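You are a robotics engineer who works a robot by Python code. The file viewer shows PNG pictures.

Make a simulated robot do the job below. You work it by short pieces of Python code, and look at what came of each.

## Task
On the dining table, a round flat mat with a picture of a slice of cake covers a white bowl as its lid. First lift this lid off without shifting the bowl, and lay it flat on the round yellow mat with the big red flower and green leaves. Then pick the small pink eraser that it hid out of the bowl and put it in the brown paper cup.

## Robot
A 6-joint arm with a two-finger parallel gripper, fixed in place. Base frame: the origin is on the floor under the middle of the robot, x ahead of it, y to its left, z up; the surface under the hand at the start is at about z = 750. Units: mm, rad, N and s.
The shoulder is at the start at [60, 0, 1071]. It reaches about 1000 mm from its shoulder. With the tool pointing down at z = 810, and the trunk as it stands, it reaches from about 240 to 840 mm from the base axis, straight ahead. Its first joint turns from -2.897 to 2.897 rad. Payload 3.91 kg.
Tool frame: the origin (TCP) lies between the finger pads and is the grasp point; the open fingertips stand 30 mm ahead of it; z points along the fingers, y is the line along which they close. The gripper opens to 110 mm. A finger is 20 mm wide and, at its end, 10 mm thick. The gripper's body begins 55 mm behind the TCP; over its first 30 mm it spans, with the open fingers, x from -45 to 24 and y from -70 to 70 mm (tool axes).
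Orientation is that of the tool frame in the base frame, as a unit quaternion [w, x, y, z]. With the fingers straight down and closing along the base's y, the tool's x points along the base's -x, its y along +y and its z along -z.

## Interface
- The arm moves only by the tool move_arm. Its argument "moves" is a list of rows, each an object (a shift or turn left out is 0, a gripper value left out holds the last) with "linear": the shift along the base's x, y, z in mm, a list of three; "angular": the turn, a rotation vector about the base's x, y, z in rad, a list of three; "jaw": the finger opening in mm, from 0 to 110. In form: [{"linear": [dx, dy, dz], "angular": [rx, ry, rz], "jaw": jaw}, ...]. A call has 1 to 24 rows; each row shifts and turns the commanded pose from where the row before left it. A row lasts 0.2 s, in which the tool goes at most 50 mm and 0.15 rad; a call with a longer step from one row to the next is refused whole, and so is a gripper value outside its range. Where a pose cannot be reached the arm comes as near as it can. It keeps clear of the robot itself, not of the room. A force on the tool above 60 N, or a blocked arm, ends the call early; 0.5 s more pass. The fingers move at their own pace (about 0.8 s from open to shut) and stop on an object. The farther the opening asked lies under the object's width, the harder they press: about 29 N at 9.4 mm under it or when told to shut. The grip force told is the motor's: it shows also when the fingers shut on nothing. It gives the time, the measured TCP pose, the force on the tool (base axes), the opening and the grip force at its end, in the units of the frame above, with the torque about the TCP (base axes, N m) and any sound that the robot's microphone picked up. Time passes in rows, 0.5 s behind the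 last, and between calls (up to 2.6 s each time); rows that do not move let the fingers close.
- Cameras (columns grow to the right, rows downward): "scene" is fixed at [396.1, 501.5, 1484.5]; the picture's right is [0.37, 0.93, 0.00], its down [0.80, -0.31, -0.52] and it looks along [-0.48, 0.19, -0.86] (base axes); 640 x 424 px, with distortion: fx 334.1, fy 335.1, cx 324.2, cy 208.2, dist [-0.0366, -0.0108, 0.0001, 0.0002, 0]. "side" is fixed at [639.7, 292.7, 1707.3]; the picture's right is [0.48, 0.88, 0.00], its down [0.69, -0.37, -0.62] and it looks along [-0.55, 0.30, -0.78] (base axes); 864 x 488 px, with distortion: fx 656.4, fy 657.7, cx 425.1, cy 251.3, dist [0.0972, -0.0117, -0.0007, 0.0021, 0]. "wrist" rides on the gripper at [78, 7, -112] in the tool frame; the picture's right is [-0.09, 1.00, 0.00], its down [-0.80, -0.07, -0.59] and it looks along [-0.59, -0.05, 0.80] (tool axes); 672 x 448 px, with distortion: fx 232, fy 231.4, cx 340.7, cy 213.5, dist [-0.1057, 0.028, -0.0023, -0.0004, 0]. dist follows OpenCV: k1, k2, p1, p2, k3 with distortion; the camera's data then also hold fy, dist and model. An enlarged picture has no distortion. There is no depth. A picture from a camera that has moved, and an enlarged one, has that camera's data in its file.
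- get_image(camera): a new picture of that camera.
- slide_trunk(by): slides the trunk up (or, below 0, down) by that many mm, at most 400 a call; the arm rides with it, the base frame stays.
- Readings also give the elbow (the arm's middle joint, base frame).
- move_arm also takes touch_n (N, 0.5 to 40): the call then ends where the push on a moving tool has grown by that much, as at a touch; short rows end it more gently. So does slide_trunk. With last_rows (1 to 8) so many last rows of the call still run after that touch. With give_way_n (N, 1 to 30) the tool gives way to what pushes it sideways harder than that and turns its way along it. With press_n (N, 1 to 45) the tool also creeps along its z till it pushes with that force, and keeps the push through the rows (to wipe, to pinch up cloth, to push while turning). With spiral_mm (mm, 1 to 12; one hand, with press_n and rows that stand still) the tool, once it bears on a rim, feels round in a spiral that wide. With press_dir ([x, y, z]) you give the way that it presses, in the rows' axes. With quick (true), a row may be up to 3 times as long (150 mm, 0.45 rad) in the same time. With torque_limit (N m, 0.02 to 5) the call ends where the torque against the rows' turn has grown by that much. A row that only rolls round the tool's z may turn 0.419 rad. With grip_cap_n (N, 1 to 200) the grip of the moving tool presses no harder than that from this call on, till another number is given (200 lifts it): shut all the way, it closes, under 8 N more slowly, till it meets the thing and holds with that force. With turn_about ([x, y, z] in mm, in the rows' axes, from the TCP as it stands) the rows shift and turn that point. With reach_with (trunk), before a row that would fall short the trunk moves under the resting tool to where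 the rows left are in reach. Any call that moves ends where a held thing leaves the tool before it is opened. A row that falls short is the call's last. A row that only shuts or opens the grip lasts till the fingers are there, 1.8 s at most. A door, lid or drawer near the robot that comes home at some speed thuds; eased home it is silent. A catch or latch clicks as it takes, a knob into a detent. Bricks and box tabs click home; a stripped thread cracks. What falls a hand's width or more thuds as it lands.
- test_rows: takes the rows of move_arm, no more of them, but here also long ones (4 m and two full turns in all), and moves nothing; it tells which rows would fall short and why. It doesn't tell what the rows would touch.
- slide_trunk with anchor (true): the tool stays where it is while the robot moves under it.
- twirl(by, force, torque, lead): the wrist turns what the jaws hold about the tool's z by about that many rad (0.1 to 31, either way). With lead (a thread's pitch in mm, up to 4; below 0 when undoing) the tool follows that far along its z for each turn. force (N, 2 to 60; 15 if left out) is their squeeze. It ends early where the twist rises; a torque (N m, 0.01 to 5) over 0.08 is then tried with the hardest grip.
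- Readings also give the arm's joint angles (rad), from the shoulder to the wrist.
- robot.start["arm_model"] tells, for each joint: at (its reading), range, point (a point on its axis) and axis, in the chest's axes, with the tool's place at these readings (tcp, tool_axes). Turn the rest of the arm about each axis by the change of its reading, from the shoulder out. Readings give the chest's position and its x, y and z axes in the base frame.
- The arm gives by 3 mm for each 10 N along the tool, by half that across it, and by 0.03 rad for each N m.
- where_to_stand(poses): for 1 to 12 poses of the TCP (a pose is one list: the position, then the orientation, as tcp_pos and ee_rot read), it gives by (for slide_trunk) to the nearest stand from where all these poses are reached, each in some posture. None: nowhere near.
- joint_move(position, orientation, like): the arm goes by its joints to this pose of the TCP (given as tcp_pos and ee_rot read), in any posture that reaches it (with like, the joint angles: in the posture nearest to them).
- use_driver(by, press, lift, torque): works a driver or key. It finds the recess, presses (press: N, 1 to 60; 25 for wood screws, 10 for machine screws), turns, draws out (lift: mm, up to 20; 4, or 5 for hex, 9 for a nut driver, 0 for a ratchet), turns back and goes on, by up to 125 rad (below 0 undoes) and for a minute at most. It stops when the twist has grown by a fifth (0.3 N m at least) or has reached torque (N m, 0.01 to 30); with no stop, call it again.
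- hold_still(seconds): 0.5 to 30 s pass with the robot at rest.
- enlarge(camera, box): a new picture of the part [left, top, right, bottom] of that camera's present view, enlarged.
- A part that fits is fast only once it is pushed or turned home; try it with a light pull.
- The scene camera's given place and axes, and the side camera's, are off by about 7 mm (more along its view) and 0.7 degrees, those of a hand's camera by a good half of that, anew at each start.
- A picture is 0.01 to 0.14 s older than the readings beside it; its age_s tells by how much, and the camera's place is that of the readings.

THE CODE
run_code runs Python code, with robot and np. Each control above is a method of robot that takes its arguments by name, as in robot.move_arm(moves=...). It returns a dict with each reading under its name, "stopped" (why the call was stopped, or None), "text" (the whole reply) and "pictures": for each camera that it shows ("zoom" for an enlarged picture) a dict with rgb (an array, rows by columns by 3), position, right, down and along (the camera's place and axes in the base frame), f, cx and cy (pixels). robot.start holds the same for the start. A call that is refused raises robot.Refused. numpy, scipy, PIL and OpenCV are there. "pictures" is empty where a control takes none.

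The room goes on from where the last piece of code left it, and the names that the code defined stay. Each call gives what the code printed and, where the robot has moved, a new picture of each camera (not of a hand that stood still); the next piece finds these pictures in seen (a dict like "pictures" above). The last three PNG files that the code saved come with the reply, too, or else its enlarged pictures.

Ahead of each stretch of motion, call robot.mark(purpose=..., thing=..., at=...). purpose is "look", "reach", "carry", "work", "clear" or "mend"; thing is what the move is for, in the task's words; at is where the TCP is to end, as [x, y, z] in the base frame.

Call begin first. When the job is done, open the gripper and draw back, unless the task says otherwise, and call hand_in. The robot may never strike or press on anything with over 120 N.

Request:
begin()

```text
The code runs in /workdir/runs/start0.
t: 0.0
tcp_pos: [-39.9, 357.5, 1074.5]
ee_rot: [0.001, 0.0, 1.0, -0.001]
contact_force: [0.0, -0.7, -0.3]
torque: [-0.03, 0.01, 0.04]
opening: 109.8
finger_force: 0.1
joint angles: [-2.018, 0.284, 0.0, 1.791, 0.0, 1.066, 2.018]
elbow: [24.2, 65.7, 1496.8]
trunk travel left (down, up): [-486.0, 54.0]
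chest position: [-2.2, 0.6, 1070.6]
chest axes: [[1.0, 0.0, 0.0009], [0.0, 1.0, -0.001], [-0.0009, 0.001, 1.0]]
at 0 s; pictures: scene, wrist, side
```

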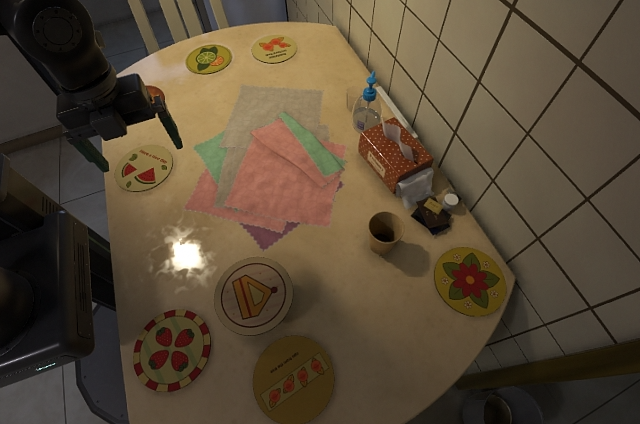

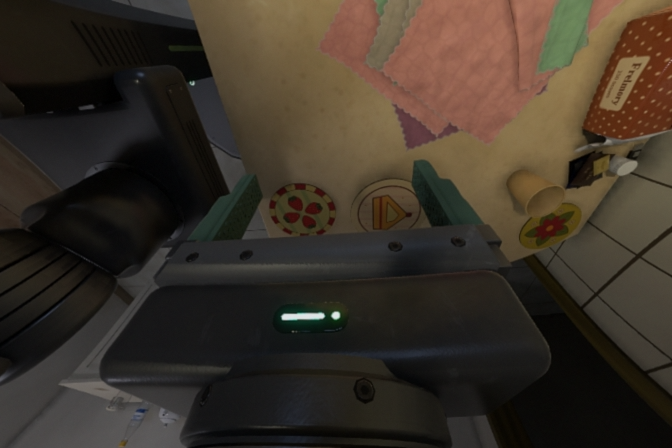

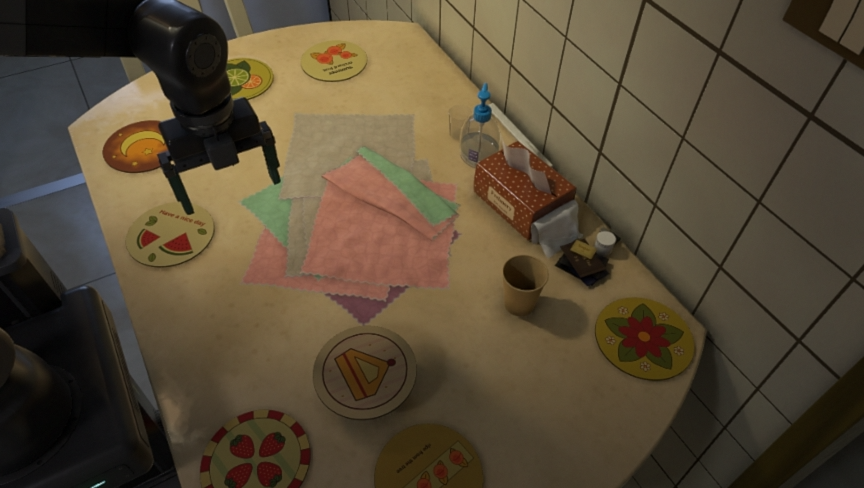

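```python
s=robot.start
print(s.keys())
for k,v in s.items():
    if k not in('pictures',): print(k,v)
for c,p in s['pictures'].items():
    print(c,{k:(v if k!='rgb' else v.shape) for k,v in p.items()})
z1=robot.enlarge(camera='side',box=[290,300,450,440])
z2=robot.enlarge(camera='scene',box=[195,240,315,350])
z3=robot.enlarge(camera='wrist',box=[330,150,450,250])
for z in (z1,z2,z3): print({k:(v if k!='rgb' else v.shape) for k,v in z['pictures']['zoom'].items()})
```

```text
dict_keys(['stopped', 'text', 't', 'tcp_pos', 'ee_rot', 'contact_force', 'torque', 'opening', 'finger_force', 'joint angles', 'elbow', 'trunk travel left (down, up)', 'chest position', 'chest axes', 'pictures', 'arm_model'])
stopped None
text t: 0.0
tcp_pos: [-39.9, 357.5, 1074.5]
ee_rot: [0.001, 0.0, 1.0, -0.001]
contact_force: [0.0, -0.7, -0.3]
torque: [-0.03, 0.01, 0.04]
opening: 109.8
finger_force: 0.1
joint angles: [-2.018, 0.284, 0.0, 1.791, 0.0, 1.066, 2.018]
elbow: [24.2, 65.7, 1496.8]
trunk travel left (down, up): [-486.0, 54.0]
chest position: [-2.2, 0.6, 1070.6]
chest axes: [[1.0, 0.0, 0.0009], [0.0, 1.0, -0.001], [-0.0009, 0.001, 1.0]]
t 0.0
tcp_pos [-39.9, 357.5, 1074.5]
ee_rot [0.001, 0.0, 1.0, -0.001]
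contact_force [0.0, -0.7, -0.3]
torque [-0.03, 0.01, 0.04]
opening 109.8
finger_force 0.1
joint angles [-2.018, 0.284, 0.0, 1.791, 0.0, 1.066, 2.018]
elbow [24.2, 65.7, 1496.8]
trunk travel left (down, up) [-486.0, 54.0]
chest position [-2.2, 0.6, 1070.6]
chest axes [[1.0, 0.0, 0.0009], [0.0, 1.0, -0.001], [-0.0009, 0.001, 1.0]]
arm_model {'at': [-2.0183, 0.28536, 0.0, 1.79071, 0.0, 1.06552, 2.0183], 'range': [[-2.86234, 2.86234], [-1.46608, 2.05949], [0.0, 0.0], [0.03491, 2.6529], [-2.86234, 2.86234], [-2.00713, 2.00713], [-3.00197, 3.00197]], 'point': [[60.8, -0.9, -179.9], [61.0, -1.1, 0.1], [45.4, 31.5, 123.9], [29.7, 64.4, 426.8], [-3.5, 133.5, 327.4], [-37.6, 354.9, 209.2], [-37.7, 355.0, 139.2]], 'axis': [[-0.0009, 0.001, -1.0], [-0.9015, -0.4327, 0.0004], [0.0, 0.0, 0.0], [-0.9015, -0.4327, 0.0004], [-0.3791, 0.7894, -0.4829], [-0.9015, -0.4327, 0.0004], [-0.0009, 0.0011, -1.0]], 'slides': [False, False, False, False, False, False, False], 'tcp': [-37.8, 355.2, 4.2], 'tool_axes': [[-1.0, 0.0, 0.0009], [0.0, 1.0, 0.0011], [-0.0009, 0.0011, -1.0]]}
scene {'position': array([ 396.1,  501.5, 1484.5]), 'right': array([0.3651, 0.931 , 0.    ]), 'down': array([ 0.798 , -0.3129, -0.5151]), 'along': array([-0.4795,  0.188 , -0.8572]), 'f': 334.1, 'cx': 324.2, 'cy': 208.2, 'fy': 335.1, 'dist': array([-0.0366, -0.0108,  0.0001,  0.0002,  0.    ]), 'model': 'radial', 'age_s': 0.047, 'rgb': (424, 640, 3)}
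wrist {'position': array([-117.9,  364. , 1186.2]), 'right': array([ 0.0867,  0.9962, -0.0011]), 'down': array([ 0.8008, -0.069 ,  0.595 ]), 'along': array([ 0.5927, -0.0526, -0.8037]), 'f': 232.0, 'cx': 340.7, 'cy': 213.5, 'fy': 231.4, 'dist': array([-0.1057,  0.028 , -0.0023, -0.0004,  0.    ]), 'model': 'radial', 'age_s': 0.02, 'rgb': (448, 672, 3)}
side {'position': array([ 639.7,  292.7, 1707.3]), 'right': array([0.4768, 0.879 , 0.    ]), 'down': array([ 0.6878, -0.373 , -0.6227]), 'along': array([-0.5474,  0.2969, -0.7824]), 'f': 656.4, 'cx': 425.1, 'cy': 251.3, 'fy': 657.7, 'dist': array([ 0.0972, -0.0117, -0.0007,  0.0021,  0.    ]), 'model': 'radial', 'age_s': 0.099, 'rgb': (488, 864, 3)}
{'position': array([ 639.7,  292.7, 1707.3]), 'right': array([0.4768, 0.879 , 0.    ]), 'down': array([ 0.6878, -0.373 , -0.6227]), 'along': array([-0.5474,  0.2969, -0.7824]), 'f': 2306.0, 'cx': 624.9, 'cy': -170.3, 'age_s': 0.099, 'rgb': (486, 864, 3)}
{'position': array([ 396.1,  501.5, 1484.5]), 'right': array([0.3651, 0.931 , 0.    ]), 'down': array([ 0.798 , -0.3129, -0.5151]), 'along': array([-0.4795,  0.188 , -0.8572]), 'f': 1263.8, 'cx': 585.0, 'cy': -119.9, 'age_s': 0.047, 'rgb': (422, 640, 3)}
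{'position': array([-117.9,  364. , 1186.2]), 'right': array([ 0.0867,  0.9962, -0.0011]), 'down': array([ 0.8008, -0.069 ,  0.595 ]), 'along': array([ 0.5927, -0.0526, -0.8037]), 'f': 1006.6, 'cx': 114.8, 'cy': 284.0, 'age_s': 0.02, 'rgb': (448, 672, 3)}
at 0 s; pictures: 002_zoom.png, 003_zoom.png, 004_zoom.png
```

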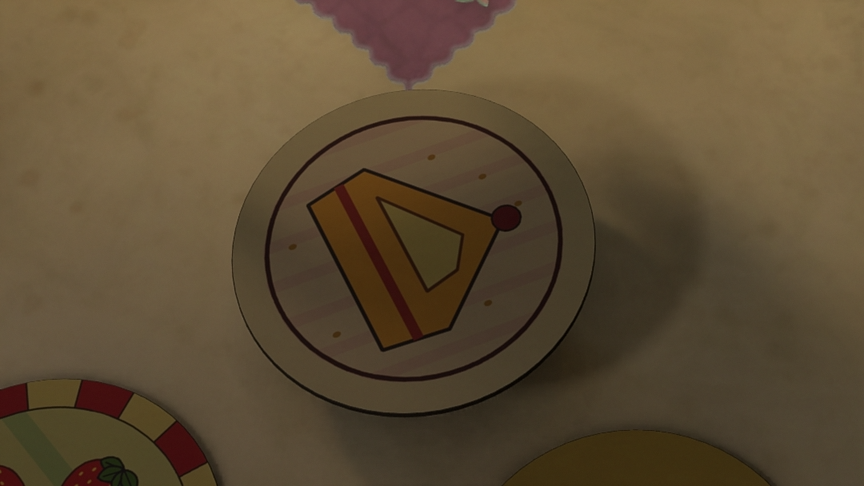

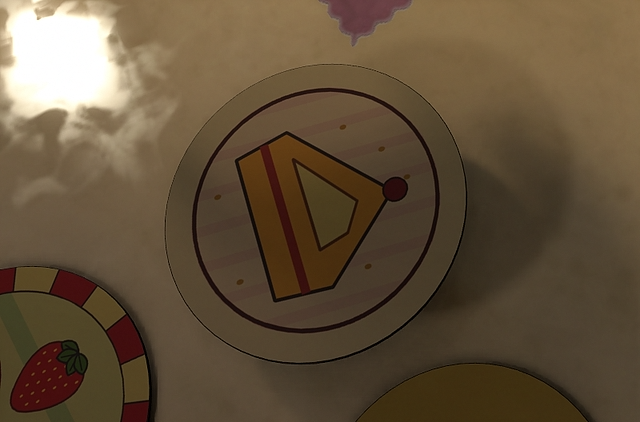

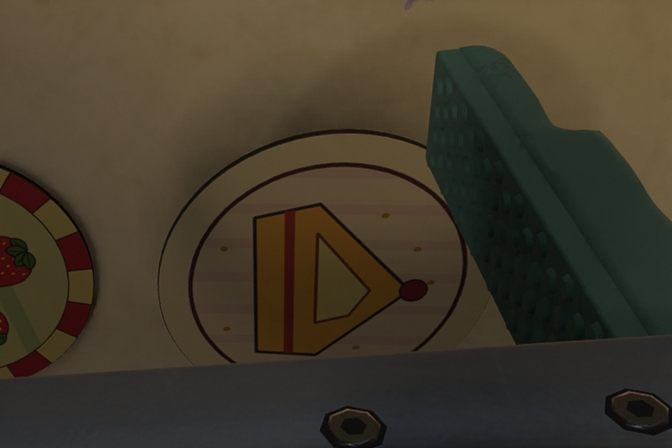

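```python
import cv2
from PIL import Image
from scipy.spatial.transform import Rotation as R
def ray(p,u,v):
    fy=p.get('fy',p['f'])
    if 'dist' in p and p['dist'] is not None:
        K=np.array([[p['f'],0,p['cx']],[0,fy,p['cy']],[0,0,1.]])
        x,y=cv2.undistortPoints(np.array([[[u,v]]],float),K,np.array(p['dist'],float))[0,0]
    else:
        x=(u-p['cx'])/p['f'];y=(v-p['cy'])/fy
    d=np.array(p['along'])+x*np.array(p['right'])+y*np.array(p['down'])
    return np.array(p['position'],float),d/np.linalg.norm(d)
def proj(p,X):
    X=np.atleast_2d(np.array(X,float))-p['position']
    c=np.stack([X@p['right'],X@p['down'],X@p['along']],1)
    K=np.array([[p['f'],0,p['cx']],[0,p.get('fy',p['f']),p['cy']],[0,0,1.]])
    d=np.array(p['dist'],float) if 'dist' in p else np.zeros(5)
    return cv2.projectPoints(c,np.zeros(3),np.zeros(3),K,d)[0][:,0]
def onz(p,u,v,z):
    o,d=ray(p,u,v);return o+d*(z-o[2])/d[2]
def tri(*obs):
    A=np.zeros((3,3));b=np.zeros(3);rs=[]
    for p,u,v in obs:
        o,d=ray(p,u,v);M=np.eye(3)-np.outer(d,d);A+=M;b+=M@o;rs.append((o,M))
    X=np.linalg.solve(A,b)
    return X.round(1),[round(float(np.linalg.norm(M@(X-o))),1) for o,M in rs]
Z1,Z2,Z3=[z['pictures']['zoom'] for z in(z1,z2,z3)]
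pts=[((506,217),(395,188),(413,290)),((308,206),(236,161),(254,217)),((364,169),(287,132),(322,204)),((383,350),(274,302),(256,352)),((451,328),(333,287),(317,355))]
for a,b,c in pts:
    print(tri((Z1,*a),(Z2,*b)),tri((Z1,*a),(Z3,*c)),tri((Z2,*b),(Z3,*c)),tri((Z1,*a),(Z2,*b),(Z3,*c)))
def zoom(cam,box):
    return robot.enlarge(camera=cam,box=box)['pictures']['zoom']
F1=zoom('side',[480,230,720,400]);F2=zoom('scene',[350,195,530,330]);F3=zoom('wrist',[485,160,605,260])
```

```text
(array([161.3, 485.1, 789.3]), [6.4, 6.4]) (array([177.2, 481.5, 807.6]), [2.8, 2.8]) (array([167. , 478.8, 819.1]), [3.8, 3.8]) (array([171.8, 481.1, 812.2]), [7.0, 7.9, 4.2])
(array([120.3, 407.8, 803. ]), [7.0, 7.0]) (array([130.1, 407.2, 807.3]), [2.8, 2.8]) (array([121. , 404.8, 820.1]), [1.9, 1.9]) (array([125.4, 406.5, 812.8]), [7.4, 7.3, 2.9])
(array([112.8, 438. , 799.2]), [7.1, 7.1]) (array([125.4, 436.8, 807.9]), [2.6, 2.6]) (array([115.9, 434.2, 821.3]), [2.5, 2.5]) (array([120.4, 436.1, 813.7]), [7.5, 7.7, 3.1])
(array([200. , 408.2, 801. ]), [5.8, 5.8]) (array([208.8, 407.5, 807.9]), [2.6, 2.6]) (array([200. , 405.5, 817.3]), [1.7, 1.7]) (array([204.4, 407. , 811.6]), [6.3, 6.1, 2.7])
(array([202.5, 438.7, 796.3]), [5.9, 5.9]) (array([213.5, 437.4, 807.8]), [2.5, 2.5]) (array([204. , 435.2, 817.5]), [2.2, 2.2]) (array([208.7, 436.9, 811.6]), [6.4, 6.6, 3.0])
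at 0 s; pictures: 005_zoom.png, 006_zoom.png, 007_zoom.png
```

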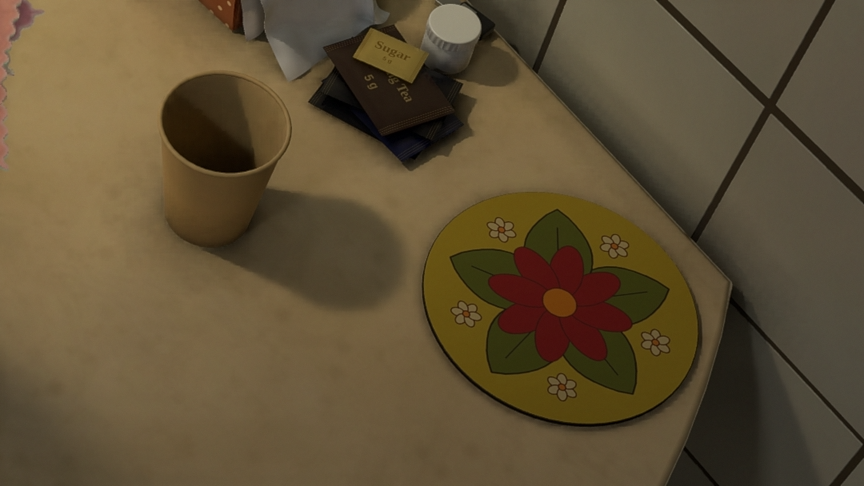

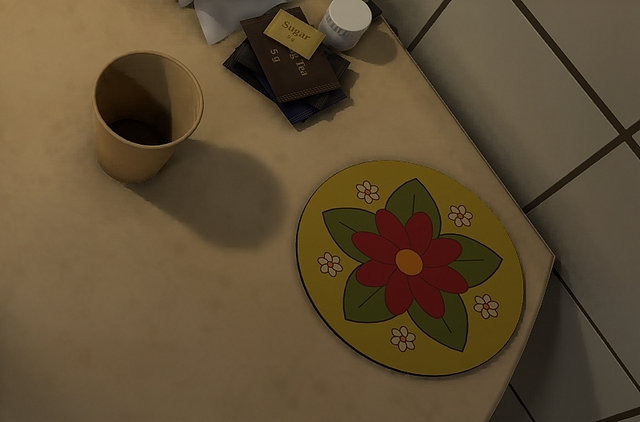

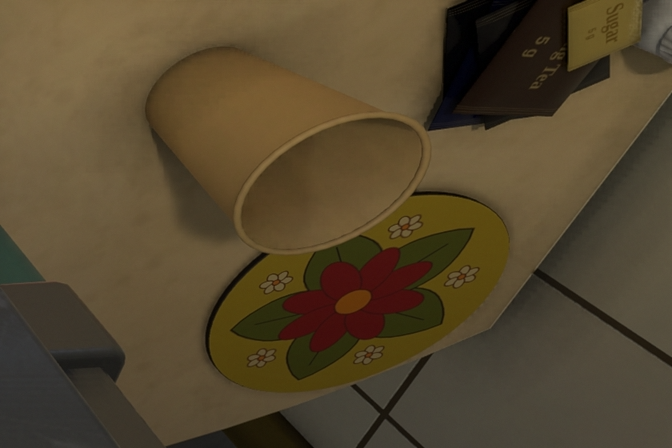

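```python
G1=zoom('side',[130,90,310,230]);G2=zoom('scene',[40,70,200,200]);G3=zoom('wrist',[170,120,510,300])
```

```text
at 0 s; pictures: 008_zoom.png, 009_zoom.png, 010_zoom.png
```

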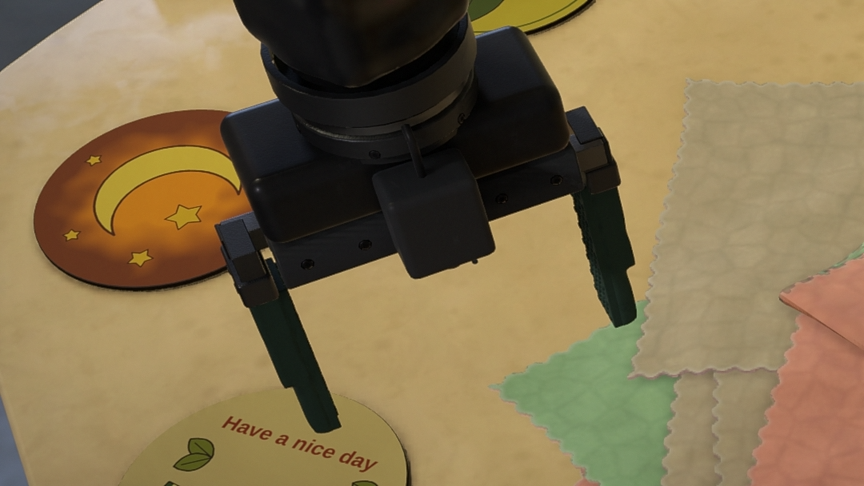

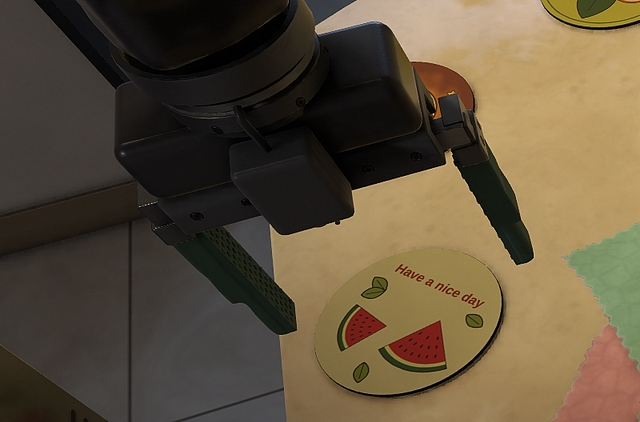

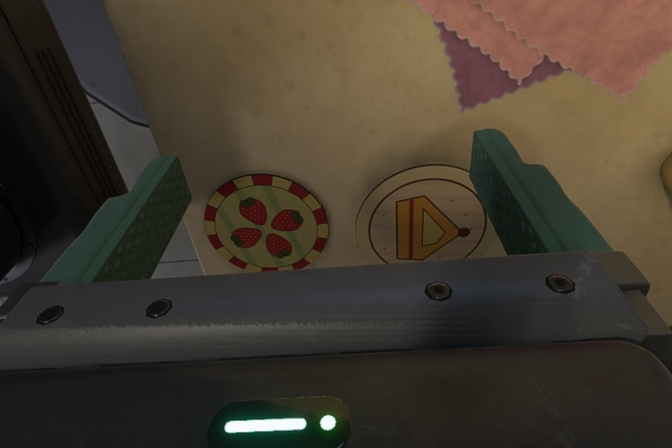

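```python
H1=zoom('side',[185,395,325,488]);H2=zoom('scene',[120,300,225,400]);H3=zoom('wrist',[258,172,348,245])
```

```text
at 0 s; pictures: 011_zoom.png, 012_zoom.png, 013_zoom.png
```

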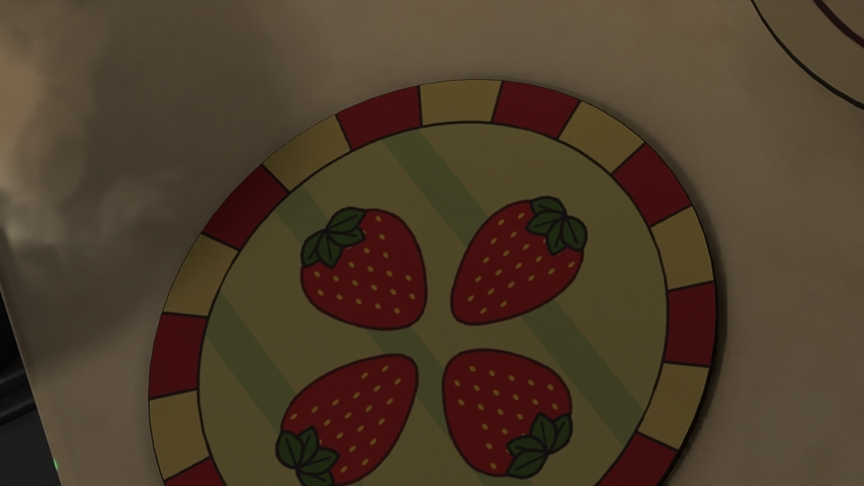

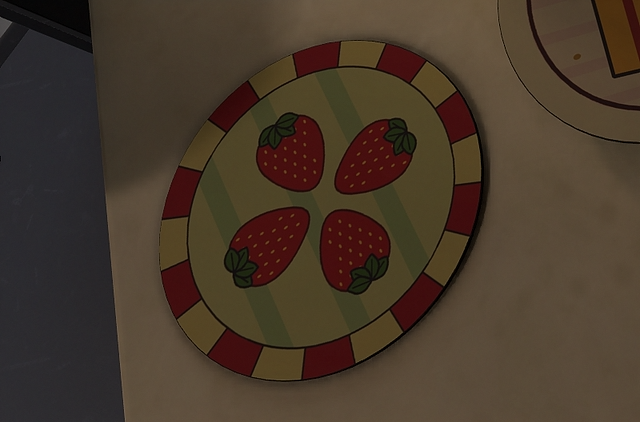

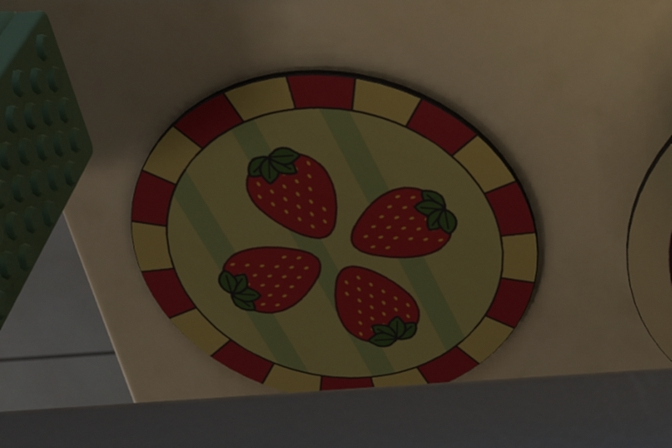

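```python
I1=zoom('side',[230,130,600,330]);I2=zoom('scene',[175,95,445,255]);I3=zoom('wrist',[310,0,672,180])
```

```text
at 0 s; pictures: 014_zoom.png, 015_zoom.png, 016_zoom.png
```

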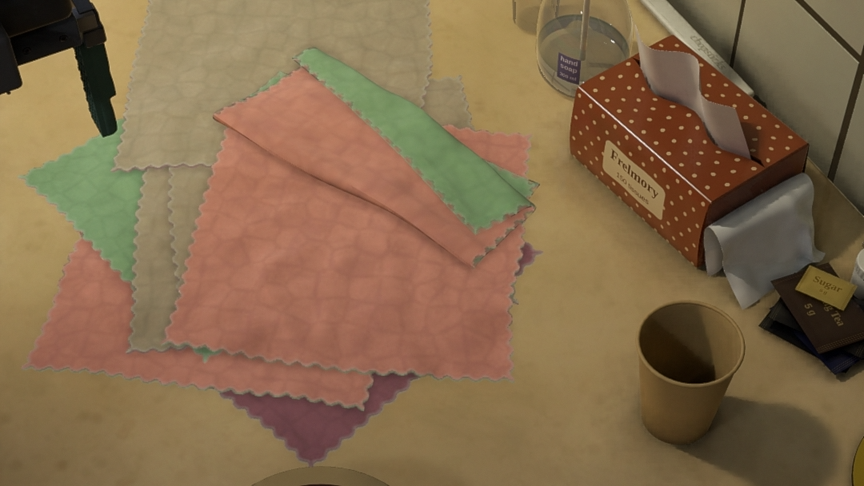

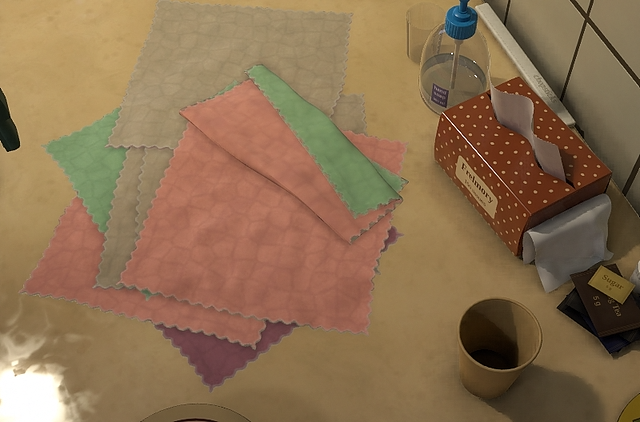

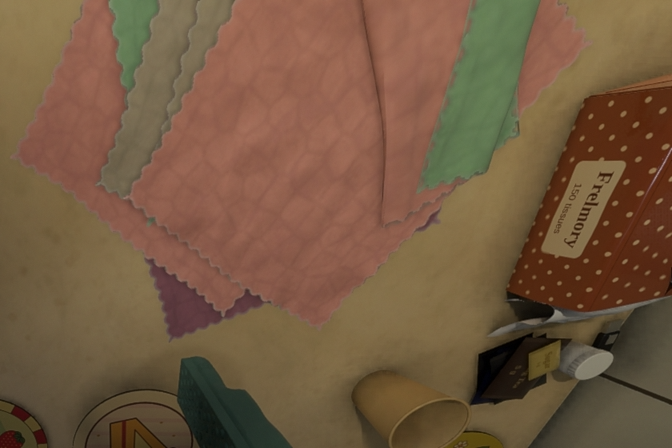

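```python
from scipy.optimize import least_squares
def tag(p,c): p['cam']=c; return p
for p in (Z1,F1,G1,H1,I1): tag(p,'side')
for p in (Z2,F2,G2,H2,I2): tag(p,'scene')
for p in (Z3,F3,G3,H3,I3): tag(p,'wrist')
tracks=[]
def add(name,obs,grp=None): tracks.append((name,obs,grp))
for a,b,c in pts: add('lid',[(Z1,*a),(Z2,*b),(Z3,*c)],'lid')
for a,b,c in [((559,302),(409,262),(352,301)),((501,229),(367,191),(405,226)),((615,246),(461,215),(462,276)),((655,342),(486,306),(368,354)),((562,387),(403,338),(262,357)),((466,314),(330,264),(276,282))]:
    add('flower',[(F1,*a),(F2,*b),(F3,*c)],'mat')
add('corner',[(F1,731,284),(F2,554,257),(F3,492,328)])
for a,b,c in [((421,126),(340,68),(295,108)),((494,122),(378,68),(353,109)),((613,173),(438,107),(455,157)),((667,289),(455,184),(502,235)),((663,362),(447,231),(500,279)),((206,317),(198,170),(175,183)),((199,391),(188,217),(168,225)),((289,191),(260,99),(245,120))]:
    add('straw',[(H1,*a),(H2,*b),(H3,*c)],'mat')
for a,b,c in [((25,367),(22,292),(12,156)),((310,466),(212,391),(171,341)),((512,380),(367,334),(319,328)),((531,134),(407,143),(592,41)),((541,252),(402,234),(440,221))]:
    add('cloth',[(I1,*a),(I2,*b),(I3,*c)])
add('box',[(I1,579,85),(I2,443,113),(I3,586,96)])
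for n,o,g in tracks: print(n,tri(*o),tri(o[0],o[2]),tri(o[1],o[2]))
tcp0=np.array(s['tcp_pos'])
for P in (G1,G2,G3):
    print(proj(P,[tcp0+[sx*10,sy*y,-30] for sy in(-1,1) for y in (55,65) for sx in (-1,1)]).round(0).tolist())
```

```text
lid (array([171.8, 481.1, 812.2]), [7.0, 7.9, 4.2]) (array([177.2, 481.5, 807.6]), [2.8, 2.8]) (array([167. , 478.8, 819.1]), [3.8, 3.8])
lid (array([125.4, 406.5, 812.8]), [7.4, 7.3, 2.9]) (array([130.1, 407.2, 807.3]), [2.8, 2.8]) (array([121. , 404.8, 820.1]), [1.9, 1.9])
lid (array([120.4, 436.1, 813.7]), [7.5, 7.7, 3.1]) (array([125.4, 436.8, 807.9]), [2.6, 2.6]) (array([115.9, 434.2, 821.3]), [2.5, 2.5])
lid (array([204.4, 407. , 811.6]), [6.3, 6.1, 2.7]) (array([208.8, 407.5, 807.9]), [2.6, 2.6]) (array([200. , 405.5, 817.3]), [1.7, 1.7])
lid (array([208.7, 436.9, 811.6]), [6.4, 6.6, 3.0]) (array([213.5, 437.4, 807.8]), [2.5, 2.5]) (array([204. , 435.2, 817.5]), [2.2, 2.2])
flower (array([296.8, 892.2, 752.7]), [6.9, 14.1, 7.9]) (array([303.2, 890.1, 748.5]), [1.4, 1.4]) (array([291.7, 887.7, 760.4]), [10.3, 10.3])
flower (array([239.5, 894.1, 753.7]), [7.8, 15.0, 8.2]) (array([246.4, 893. , 748.3]), [1.4, 1.4]) (array([234.3, 888.6, 762.3]), [10.8, 10.8])
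flower (array([281.5, 948. , 753.2]), [8.0, 15.6, 8.2]) (array([288.4, 946.1, 748.2]), [0.9, 0.9]) (array([276.1, 942.8, 761.7]), [11.2, 11.2])
flower (array([344.3, 924.3, 752.4]), [7.0, 14.3, 7.9]) (array([350.6, 921.6, 748.7]), [1.0, 1.0]) (array([338.9, 919.9, 760.1]), [10.5, 10.5])
flower (array([341.4, 857.4, 751.9]), [6.8, 13.3, 7.2]) (array([347.7, 855.1, 748.5]), [1.0, 1.0]) (array([335.9, 853.4, 759.7]), [9.5, 9.5])
flower (array([277. , 838.5, 752.7]), [7.1, 13.6, 7.5]) (array([283.6, 837. , 748.4]), [1.3, 1.3]) (array([271.7, 834. , 760.9]), [9.7, 9.7])
corner (array([332.7, 996.1, 747.3]), [8.7, 15.2, 6.9]) (array([339.4, 993.9, 742.8]), [0.4, 0.4]) (array([326.8, 990.9, 756.2]), [10.4, 10.4])
straw (array([127.3, 258.9, 754. ]), [10.8, 6.4, 13.9]) (array([130.3, 256.2, 752.8]), [11.9, 11.9]) (array([123.8, 255.2, 757.7]), [9.2, 9.2])
straw (array([133.1, 277.4, 748.2]), [11.5, 5.9, 13.3]) (array([136.3, 275.3, 746.1]), [11.9, 11.9]) (array([129.4, 273.2, 751.9]), [8.3, 8.3])
straw (array([162.2, 304.7, 739.8]), [9.0, 4.4, 8.0]) (array([165. , 304.2, 736.9]), [8.1, 8.1]) (array([158.9, 301.4, 743.4]), [4.3, 4.3])
straw (array([202.6, 309.5, 736.8]), [5.3, 5.3, 0.5]) (array([205. , 311.1, 732.9]), [1.9, 1.9]) (array([199.6, 308.3, 740.9]), [1.9, 1.9])
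straw (array([223.5, 302.8, 738.2]), [3.5, 5.9, 3.8]) (array([225.6, 305. , 734.3]), [1.1, 1.1]) (array([220.8, 303. , 742.5]), [4.2, 4.2])
straw (array([154.9, 193.2, 755.6]), [6.0, 6.7, 1.2]) (array([158.1, 193.7, 750.5]), [1.3, 1.3]) (array([151.3, 194.3, 762.2]), [2.5, 2.5])
straw (array([174.6, 185.1, 753.8]), [5.2, 5.8, 1.1]) (array([177.4, 185.6, 749.5]), [1.1, 1.1]) (array([171.4, 186. , 759.3]), [2.3, 2.3])
straw (array([130.2, 225.8, 755.7]), [5.6, 5.9, 0.5]) (array([133.3, 226.1, 750.8]), [1.4, 1.4]) (array([126.9, 226.7, 762.2]), [1.5, 1.5])
cloth (array([-123.1,  328.9,  764.6]), [9.6, 8.9, 2.8]) (array([-122.7,  328.7,  751.6]), [3.8, 3.8]) (array([-123.3,  329.1,  779. ]), [1.6, 1.6])
cloth (array([ 56.9, 483. , 756.8]), [7.4, 8.8, 4.3]) (array([ 61.3, 483.5, 749.7]), [2.5, 2.5]) (array([ 53.3, 480.8, 766.2]), [4.4, 4.4])
cloth (array([ 56.5, 650.5, 753.2]), [9.1, 13.0, 7.0]) (array([ 62.5, 652.4, 744.1]), [2.8, 2.8]) (array([ 52.4, 645.1, 764. ]), [8.1, 8.1])
cloth (array([-159.5,  791. ,  757.9]), [11.0, 17.4, 9.4]) (array([-157.1,  798.1,  742. ]), [2.6, 2.6]) (array([-160. ,  782. ,  770.3]), [12.0, 12.0])
cloth (array([-42. , 733.1, 756.3]), [10.5, 15.8, 8.1]) (array([-37. , 737.3, 743.7]), [2.3, 2.3]) (array([-44.8, 725.7, 768.4]), [10.3, 10.3])
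box (array([-137.8,  814. ,  800.1]), [17.8, 32.1, 44.9]) (array([-131.1,  813.8,  781.2]), [29.8, 29.8]) (array([-136.6,  800.1,  803.7]), [37.8, 37.8])
[[322.0, 392.0], [336.0, 426.0], [297.0, 401.0], [311.0, 435.0], [589.0, 297.0], [607.0, 328.0], [613.0, 289.0], [630.0, 320.0]]
[[325.0, 322.0], [327.0, 351.0], [305.0, 328.0], [307.0, 356.0], [533.0, 265.0], [538.0, 291.0], [551.0, 260.0], [557.0, 286.0]]
[[187.0, 160.0], [202.0, 205.0], [161.0, 162.0], [177.0, 207.0], [490.0, 136.0], [484.0, 185.0], [519.0, 134.0], [510.0, 183.0]]
at 0 s; pictures: none, as the robot has not moved
```

```python
tr=[t for t in tracks if t[0]!='box']
k=0;tr2=[]
for n,o,g in tr:
    if n=='straw':
        k+=1
        if k<=5: o=o[:2]
    tr2.append((n,o,g))
tracks=tr2
def Rq(q): return R.from_quat([q[1],q[2],q[3],q[0]])
R0=Rq(s['ee_rot']).as_matrix()
for p in (Z3,F3,G3,H3,I3): p['Rt']=R0
anch=[(G1,340,426,(10,-55)),(G1,614,327,(10,55)),(G2,297,329,(10,-55)),(G2,295,302,(-10,-55)),(G2,517,265,(10,55)),(G3,178,155,(-10,-55)),(G3,192,197,(10,-55)),(G3,474,131,(-10,55)),(G3,470,175,(10,55))]
anch=[(p,u,v,tcp0+[a[0],a[1],-30]) for p,u,v,a in anch]
cams=['side','scene','wrist']
def corr(p,C):
    c=C[p['cam']];q=dict(p)
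    M=np.stack([p['right'],p['down'],p['along']],1)
    U,_,Vt=np.linalg.svd(M);M=U@Vt
    M2=M@R.from_rotvec(c[3:]).as_matrix()
    q['position']=p['position']+M@c[:3];q['right'],q['down'],q['along']=M2.T
    return q
def BA(tracks,anch,zmat=(753,4)):
    X0=np.array([tri(*o)[0] for n,o,g in tracks])
    groups=sorted({g for n,o,g in tracks if g})
    g0=[np.mean([X0[i,2] for i,t in enumerate(tracks) if t[2]==g]) for g in groups]
    def un(x): return {c:x[6*i:6*i+6] for i,c in enumerate(cams)},dict(zip(groups,x[18:18+len(groups)])),x[18+len(groups):].reshape(-1,3)
    def res(x):
        C,G,X=un(x);r=[];cache={}
        def cp(p):
            if id(p) not in cache: cache[id(p)]=corr(p,C)
            return cache[id(p)]
        for c in cams:
            k=0.55 if c=='wrist' else 1
            r+=list(C[c]/(k*np.array([5,5,8,.009,.009,.009])))
        for (n,o,g),P in zip(tracks,X):
            for p,u,v in o: r+=list((proj(cp(p),P)[0]-[u,v])/(2.0 if n in('cloth','corner') else 1.0))
            if g: r.append((P[2]-G[g])/0.7)
        for p,u,v,P in anch: r+=list((proj(cp(p),P)[0]-[u,v])/4)
        r.append((G['mat']-zmat[0])/zmat[1])
        return np.array(r)
    sol=least_squares(res,np.r_[np.zeros(18),g0,X0.ravel()],loss='soft_l1',f_scale=2,x_scale='jac')
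    return (*un(sol.x),sol)
C,Gz,X,sol=BA(tracks,anch)
print({c:v.round(4) for c,v in C.items()},Gz,sol.cost)
for (n,o,g),P in zip(tracks,X): print(n,P.round(1),[ (proj(corr(p,C),P)[0]-[u,v]).round(1).tolist() for p,u,v in o])
for p,u,v,P in anch: print((proj(corr(p,C),P)[0]-[u,v]).round(1))
def circ(P):
    P=np.array(P)[:,:2];A=np.c_[2*P,np.ones(len(P))];b=(P**2).sum(1);c=np.linalg.lstsq(A,b,rcond=None)[0]
    r=np.sqrt(c[2]+c[0]**2+c[1]**2);return c[:2].round(1),round(r,1),(np.linalg.norm(P-c[:2],axis=1)-r).round(1)
print('lid',circ([onz(corr(Z1,C),u,v,Gz['lid']) for u,v in[(232,260),(420,89),(595,240),(405,413),(285,140),(545,138)]]))
print('lid',circ([onz(corr(Z2,C),u,v,Gz['lid']) for u,v in[(165,230),(330,64),(466,198),(300,362)]]))
print('flower',circ([onz(corr(F1,C),u,v,Gz['mat']) for u,v in[(423,283),(535,192),(698,325),(585,424)]]))
```

```text
{'side': array([-2.1085e+00, -5.0680e-01,  3.2508e+00,  1.0000e-03, -1.0000e-03,
       -5.7000e-03]), 'scene': array([ 3.45950e+00,  4.05280e+00,  1.57495e+01, -1.74000e-02,
        5.00000e-04,  1.05000e-02]), 'wrist': array([ 5.2303e+00,  3.3001e+00, -4.0567e+00,  1.7000e-03, -3.2000e-03,
       -3.9000e-03])} {'lid': np.float64(811.959723924105), 'mat': np.float64(753.4524295513975)} 27.33980684377759
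lid [176.2 482.4 812. ] [[-0.4, 0.1], [-0.0, 0.4], [0.5, -0.1]]
lid [130.1 408.3 811.5] [[-0.6, -0.1], [0.1, -0.1], [0.5, 0.4]]
lid [125.1 437.8 812. ] [[0.2, -0.2], [0.1, 0.1], [-0.3, -0.1]]
lid [208.6 408.7 812.1] [[-0.6, 0.6], [0.8, -0.7], [0.1, 0.2]]
lid [212.8 438.4 812.1] [[-0.3, 0.2], [0.9, -0.3], [-0.5, 0.1]]
flower [299.1 888.3 753.5] [[0.1, 0.5], [-0.3, -0.2], [0.3, 0.0]]
flower [242.4 890.6 753.6] [[-0.3, 0.2], [0.2, 0.5], [0.3, -0.3]]
flower [283.9 943.6 753.4] [[0.1, -0.2], [-0.2, 0.5], [0.2, -0.0]]
flower [346.  919.8 753.5] [[0.1, 0.2], [-0.3, -0.1], [0.2, 0.0]]
flower [343.3 853.7 753.5] [[0.1, -0.4], [0.2, 0.1], [-0.4, -0.1]]
flower [279.6 835.4 753.6] [[0.0, -0.2], [0.2, 0.1], [-0.2, -0.2]]
corner [334.3 991.2 748.1] [[0.6, -1.9], [0.9, -0.9], [-2.3, -0.0]]
straw [133.1 267.5 753.3] [[0.9, 0.4], [-1.9, -1.0]]
straw [141.6 286.6 753.3] [[0.1, -0.3], [-0.3, 0.4]]
straw [172.7 311.6 753.2] [[0.4, -0.3], [-0.7, 0.4]]
straw [212.7 312.5 753.4] [[0.2, 0.0], [-0.3, -0.1]]
straw [232.1 303.8 753.4] [[0.8, 0.4], [-1.7, -1.0]]
straw [159.2 195.  753.8] [[-0.9, -0.5], [2.7, 1.7], [-0.1, -0.2]]
straw [178.7 187.1 753.2] [[-0.6, -0.3], [1.3, 0.2], [-0.2, 0.5]]
straw [134.4 227.3 753.7] [[0.3, 0.1], [-0.4, 0.0], [-0.0, -0.3]]
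cloth [-123.6  329.8  750.5] [[-1.0, 0.4], [-1.0, 0.1], [2.5, -0.2]]
cloth [ 61.1 484.4 753.2] [[0.8, 0.5], [-1.1, -0.7], [-0.0, -0.1]]
cloth [ 60.9 651.2 750.3] [[-0.6, -0.0], [0.5, 0.5], [0.4, -0.0]]
cloth [-156.2  792.5  750.9] [[-0.7, 0.5], [0.7, -0.3], [0.2, 0.1]]
cloth [-38.  734.1 751.2] [[-0.5, -0.5], [0.7, 0.6], [-0.1, -0.0]]
[ 2.3 -1.4]
[-0.2  1. ]
[ 0.8 -0.4]
[ 0.2 -2.3]
[-1.4  0.2]
[ 0.9 -1.7]
[1.8 1.1]
[-0.1 -0.4]
[-1.4  3.6]
lid (array([168.7, 441.1]), np.float64(78.3), array([-0.6,  0.2,  0.8, -0. ,  0.8, -1.1]))
lid (array([168.8, 441.7]), np.float64(78.2), array([ 0. , -0. ,  0. , -0.1]))
flower (array([299.3, 888.3]), np.float64(78.7), array([ 0.1, -0.1,  0.1, -0.1]))
at 0 s; pictures: none, as the robot has not moved
```

```python
am=s['arm_model']
def FK(q,chest=np.array([-2.2,.6,1070.6])):
    Rm=np.eye(3);t=np.zeros(3);P=[]
    for i in range(7):
        a=np.array(am['axis'][i]);p=np.array(am['point'][i])
        P.append(Rm@p+t+chest)
        if np.linalg.norm(a)==0: continue
        Ri=R.from_rotvec(a/np.linalg.norm(a)*(q[i]-am['at'][i])).as_matrix()
        t=t+Rm@(p-Ri@p);Rm=Rm@Ri
    return Rm@np.array(am['tcp'])+t+chest,Rm@np.array(am['tool_axes']).T,np.array(P)
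def IK(p,Rt,q0,chest=np.array([-2.2,.6,1070.6])):
    def f(q):
        a,b,_=FK(q,chest);return np.r_[a-p,200*R.from_matrix(b@Rt.T).as_rotvec(),0.01*(q-q0)]
    r=least_squares(f,q0);return r.x,np.linalg.norm(r.fun[:6])
def ori(yaw,pitch):
    y,p=np.radians([yaw,pitch])
    z=np.array([np.cos(y)*np.cos(p),np.sin(y)*np.cos(p),-np.sin(p)]);x=np.array([-np.sin(y),np.cos(y),0])
    return np.stack([x,np.cross(z,x),z],1)
LID=np.array([168.7,441.4,812.]);MAT=np.array([299.3,888.3,753.5])
def hd(y): return np.array([np.cos(np.radians(y)),np.sin(np.radians(y)),0])
def chain(keys,q,n=8):
    for (p0,R0_),(p1,R1) in zip(keys[:-1],keys[1:]):
        rv=R.from_matrix(R1@R0_.T).as_rotvec()
        for t in np.linspace(0,1,n+1)[1:]:
            q,e=IK(p0+(p1-p0)*t,R.from_rotvec(rv*t).as_matrix()@R0_,q)
            if abs(t*4-round(t*4))<1e-6: print(q.round(2),round(e,1),FK(q)[2][[3,5]].round(0).tolist())
        print()
q0=np.array(s['joint angles'])
keys=[(tcp0,R0),(LID-hd(125)*140+[0,0,10],ori(125,10)),(LID-hd(125)*93+[0,0,25],ori(125,10)),(MAT-hd(100)*83+[0,0,60],ori(100,20)),(MAT-hd(100)*70+[0,0,60],ori(100,45)),(LID+[0,0,60],ori(100,90))]
chain(keys,q0)
# cup rim
c1,c2,c3=[corr(p,C) for p in(F1,F2,F3)]
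for z in (835,840,845,850,855):
    print(z,circ([onz(c1,u,v,z) for u,v in[(160,120),(222,71),(292,126),(230,176)]])[:2],circ([onz(c2,u,v,z) for u,v in[(94,97),(148,51),(203,102),(148,149)]])[:2],circ([onz(c3,u,v,z) for u,v in[(234,215),(385,113),(431,148),(280,254)]])[:2])
g1,g2=corr(G1,C),corr(G2,C)
for a,b in [((256,182),(122,150)),((546,90),(395,82)),((568,140),(421,122)),((585,188),(445,163)),((287,288),(189,234))]:
    print(tri((g1,*a),(g2,*b))[0]-tcp0)
```

```text
[-1.8   0.26 -0.    2.1   0.11  0.44  1.59] 0.0 [[44.0, 61.0, 1499.0], [58.0, 284.0, 1204.0]]
[-1.15  0.5  -0.    2.11  1.52  0.51 -0.49] 0.0 [[124.0, 146.0, 1473.0], [161.0, 222.0, 1104.0]]
[-0.7   0.95 -0.    2.01  1.65  1.03 -1.27] 0.0 [[304.0, 206.0, 1361.0], [265.0, 179.0, 986.0]]
[-0.51  1.31  0.    1.68  1.44  1.41 -1.41] 0.0 [[410.0, 195.0, 1231.0], [365.0, 161.0, 858.0]]

[-0.54  1.3   0.    1.68  1.47  1.41 -1.41] 0.0 [[403.0, 205.0, 1235.0], [358.0, 171.0, 861.0]]
[-0.57  1.29  0.    1.69  1.5   1.4  -1.4 ] 0.0 [[395.0, 214.0, 1239.0], [351.0, 181.0, 865.0]]
[-0.6   1.28  0.    1.7   1.53  1.4  -1.4 ] 0.0 [[388.0, 222.0, 1243.0], [345.0, 190.0, 869.0]]
[-0.62  1.27  0.    1.7   1.55  1.4  -1.4 ] 0.0 [[379.0, 231.0, 1247.0], [338.0, 200.0, 873.0]]

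[-0.79  1.25  0.    1.53  1.76  1.27 -1.2 ] 0.0 [[336.0, 277.0, 1252.0], [341.0, 300.0, 875.0]]
[-0.91  1.28  0.    1.3   1.88  1.08 -1.01] 0.0 [[301.0, 314.0, 1243.0], [344.0, 403.0, 878.0]]
[-1.02  1.35  0.    1.01  1.9   0.84 -0.78] 0.0 [[272.0, 348.0, 1214.0], [346.0, 509.0, 881.0]]
[-1.12  1.48  0.    0.6   1.71  0.59 -0.4 ] 0.0 [[243.0, 381.0, 1160.0], [347.0, 617.0, 884.0]]

[-1.15  1.46  0.    0.58  1.45  0.53 -0.15] 0.0 [[229.0, 385.0, 1169.0], [345.0, 629.0, 904.0]]
[-1.19  1.45  0.    0.55  1.16  0.5   0.14] 0.0 [[214.0, 390.0, 1173.0], [343.0, 643.0, 924.0]]
[-1.23  1.45  0.    0.51  0.88  0.53  0.42] 0.0 [[201.0, 396.0, 1172.0], [340.0, 659.0, 942.0]]
[-1.25  1.47  0.    0.45  0.64  0.6   0.66] 0.0 [[191.0, 401.0, 1165.0], [337.0, 677.0, 958.0]]

[-1.29  1.24  0.    0.88  0.5   0.53  0.74] 0.0 [[168.0, 375.0, 1256.0], [296.0, 613.0, 999.0]]
[-1.34  1.08  0.    1.2   0.31  0.52  0.92] 0.0 [[141.0, 345.0, 1319.0], [254.0, 553.0, 1032.0]]
[-1.4   0.94  0.    1.47  0.13  0.55  1.12] 0.0 [[114.0, 312.0, 1365.0], [211.0, 496.0, 1058.0]]
[-1.47  0.83  0.    1.7  -0.    0.62  1.3 ] 0.0 [[87.0, 280.0, 1399.0], [169.0, 441.0, 1077.0]]

835 (array([143.6, 746.7]), np.float64(37.7)) (array([144.8, 745.3]), np.float64(37.7)) (array([150.3, 748.6]), np.float64(38.5))
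840 (array([146.4, 744.1]), np.float64(37.5)) (array([146.7, 743.4]), np.float64(37.4)) (array([146.5, 743.3]), np.float64(37.9))
845 (array([149.3, 741.5]), np.float64(37.2)) (array([148.7, 741.5]), np.float64(37.1)) (array([142.8, 737.9]), np.float64(37.4))
850 (array([152.1, 738.9]), np.float64(37.0)) (array([150.7, 739.6]), np.float64(36.8)) (array([139. , 732.6]), np.float64(36.9))
855 (array([154.9, 736.3]), np.float64(36.8)) (array([152.6, 737.7]), np.float64(36.5)) (array([135.2, 727.3]), np.float64(36.3))
[ 19.3 -51.9  99.4]
[12.8 51.7 94.1]
[19.9 53.7 76.4]
[24.8 54.6 56.7]
[ 21.6 -55.4  53.5]
at 0 s; pictures: none, as the robot has not moved
```

```python
state={'r':s}
def cur():
    r=state['r'];return np.array(r['tcp_pos'],float),Rq(r['ee_rot']).as_matrix(),r['opening']
def ease(n,a=0.25):
    t=(np.arange(n)+.5)/n;v=np.minimum(1,np.minimum(t,1-t)/a);return np.cumsum(v)/v.sum()
def bez(P,t):
    P=[np.array(p,float) for p in P]
    while len(P)>1: P=[a+(b-a)*t for a,b in zip(P[:-1],P[1:])]
    return P[0]
def path(ctrl,R1,n,jaw=None,start=None,rot=lambda t:t,jt=lambda t:t):
    p0,Ra,j0=start or cur()
    ts=np.linspace(0,1,300);PP=np.array([bez([p0]+list(ctrl),t) for t in ts]);L=np.r_[0,np.cumsum(np.linalg.norm(np.diff(PP,axis=0),axis=1))]
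    rv=R.from_matrix(R1@Ra.T).as_rotvec();out=[]
    for u in ease(n):
        t=np.interp(u*L[-1],L,ts) if L[-1]>1e-6 else u
        out.append((bez([p0]+list(ctrl),t),R.from_rotvec(rv*rot(u)).as_matrix()@Ra,None if jaw is None else min(110,j0+(jaw-j0)*jt(u))))
    return out
def rows(poses,start=None):
    p,Ra,_=start or cur();out=[]
    for q,Rb,j in poses:
        d={'linear':(q-p).round(3).tolist(),'angular':R.from_matrix(Rb@Ra.T).as_rotvec().round(5).tolist()}
        if j is not None: d['jaw']=round(float(j),1)
        out.append(d);p,Ra=q,Rb
    return out
def lim(rs): return len(rs),max(np.linalg.norm(r['linear']) for r in rs).round(1),max(np.linalg.norm(r['angular']) for r in rs).round(3)
def go(rs,**k):
    r=robot.move_arm(moves=rs,**k);state['r']=r;print(r['text']);return r
YAW=120
Rg=ori(YAW,5)
pre=LID-hd(YAW)*133;pre[2]=827
P1=path([pre-hd(YAW)*45+[0,0,90],pre],Rg,20,jaw=34)
rs=rows(P1);print(lim(rs),pre)
q=q0.copy()
for p,Rm,j in P1:
    q,e=IK(p,Rm,q);tip=p+Rm@[0,0,30]
    print(p.round(0),q.round(2),FK(q)[2][5].round(0),round(np.linalg.norm(tip[:2]-LID[:2])))
print(robot.test_rows(moves=rs)['text'])
```

```text
(20, np.float64(26.1), np.float64(0.104)) [235.2       326.2186213 827.       ]
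[ -38.  357. 1073.] [-2.01  0.29  0.    1.8  -0.    1.05  2.01] [ -37.  355. 1278.] 223
[ -31.  355. 1070.] [-2.    0.27  0.    1.83 -0.01  1.01  1.99] [ -29.  348. 1275.] 217
[ -20.  353. 1064.] [-1.98  0.25  0.    1.88 -0.02  0.93  1.96] [ -15.  335. 1268.] 208
[  -4.  349. 1055.] [-1.94  0.23  0.    1.95 -0.02  0.81  1.91] [   5.  318. 1257.] 195
[  16.  345. 1044.] [-1.89  0.2   0.    2.03 -0.01  0.66  1.82] [  31.  296. 1242.] 179
[  39.  340. 1031.] [-1.81  0.19  0.    2.11  0.05  0.5   1.67] [  60.  273. 1224.] 162
[  61.  335. 1018.] [-1.7   0.2   0.    2.15  0.23  0.36  1.38] [  89.  251. 1202.] 146
[  82.  330. 1004.] [-1.54  0.23  0.    2.15  0.66  0.31  0.79] [ 118.  230. 1179.] 133
[104. 326. 990.] [-1.29  0.29  0.    2.14  1.16  0.4   0.08] [ 147.  210. 1154.] 121
[125. 322. 975.] [-1.06  0.39  0.    2.15  1.46  0.56 -0.45] [ 176.  193. 1126.] 112
[146. 319. 960.] [-0.88  0.52  0.    2.15  1.59  0.72 -0.79] [ 204.  177. 1096.] 106
[166. 316. 944.] [-0.74  0.66  0.    2.13  1.63  0.87 -1.02] [ 232.  163. 1064.] 104
[186. 314. 926.] [-0.64  0.8   0.    2.09  1.63  1.01 -1.18] [ 259.  152. 1029.] 104
[204. 312. 907.] [-0.56  0.93  0.    2.03  1.6   1.13 -1.29] [284. 144. 993.] 107
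[220. 313. 887.] [-0.51  1.06  0.    1.95  1.57  1.24 -1.37] [307. 139. 953.] 110
[231. 315. 866.] [-0.49  1.17  0.    1.87  1.55  1.33 -1.42] [324. 139. 916.] 112
[236. 319. 849.] [-0.48  1.25  0.    1.8   1.54  1.4  -1.46] [333. 141. 885.] 111
[237. 322. 837.] [-0.49  1.31  0.    1.76  1.54  1.45 -1.49] [337. 145. 862.] 107
[236. 325. 829.] [-0.5   1.34  0.    1.73  1.54  1.47 -1.5 ] [337. 148. 849.] 104
[235. 326. 827.] [-0.5   1.36 -0.    1.73  1.54  1.48 -1.51] [337. 149. 845.] 103
every row is in reach
at 0 s; pictures: scene, wrist, side
```

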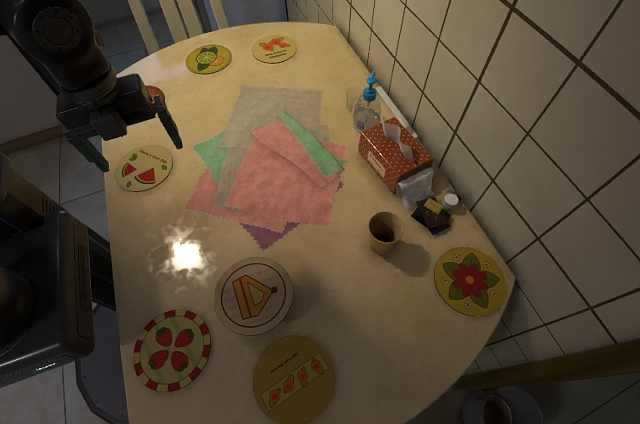

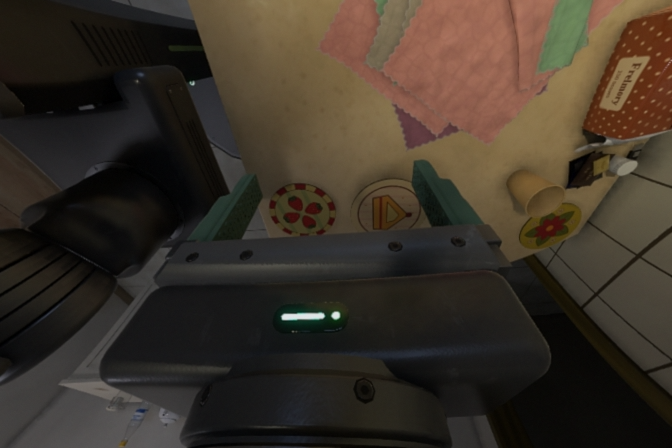

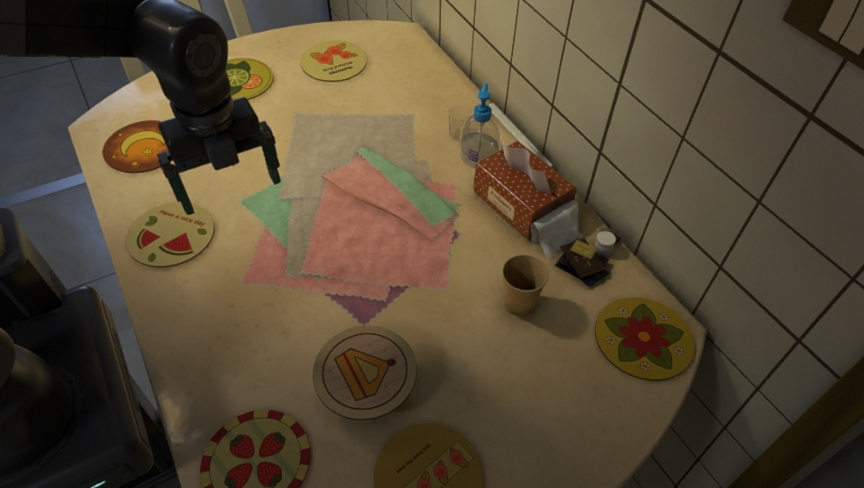

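```python
P1=path([pre-hd(YAW)*45+[0,0,110],pre],Rg,22,jaw=34,rot=lambda t:0.3*t+0.7*t*t*(3-2*t))
rs=rows(P1);print(lim(rs))
q=q0.copy();Q=[q]
for p,Rm,j in P1:
    q,e=IK(p,Rm,q);Q.append(q)
print(np.abs(np.diff(Q,axis=0)).max(0).round(2),np.array(Q)[:,5].min())
t=robot.test_rows(moves=rs)['text'];print(t)
if 'every row' in t:
    robot.mark(purpose='reach',thing='round flat mat with the cake picture (lid)',at=pre.round(1).tolist())
    r=go(rs)
```

```text
(22, np.float64(24.0), np.float64(0.127))
[0.25 0.15 0.   0.08 0.51 0.18 0.72] 0.3448831977765169
every row is in reach
t: 5.7
tcp_pos: [235.3, 324.8, 826.6]
ee_rot: [-0.177, -0.19, 0.713, 0.652]
contact_force: [0.4, 0.6, 0.2]
torque: [0.0, 0.02, -0.01]
opening: 34.1
finger_force: 0.0
joint angles: [-0.494, 1.358, 0.0, 1.73, 1.534, 1.485, -1.513]
elbow: [423.4, 194.6, 1210.5]
joints allow a turn about the tool's z of: [4.538, -1.396]
trunk travel left (down, up): [-486.0, 54.0]
chest position: [1.9, 0.9, 1071.2]
chest axes: [[1.0, 0.0, -0.0011], [0.0, 1.0, -0.001], [0.0011, 0.001, 1.0]]
at 6 s; pictures: scene, wrist, side
```

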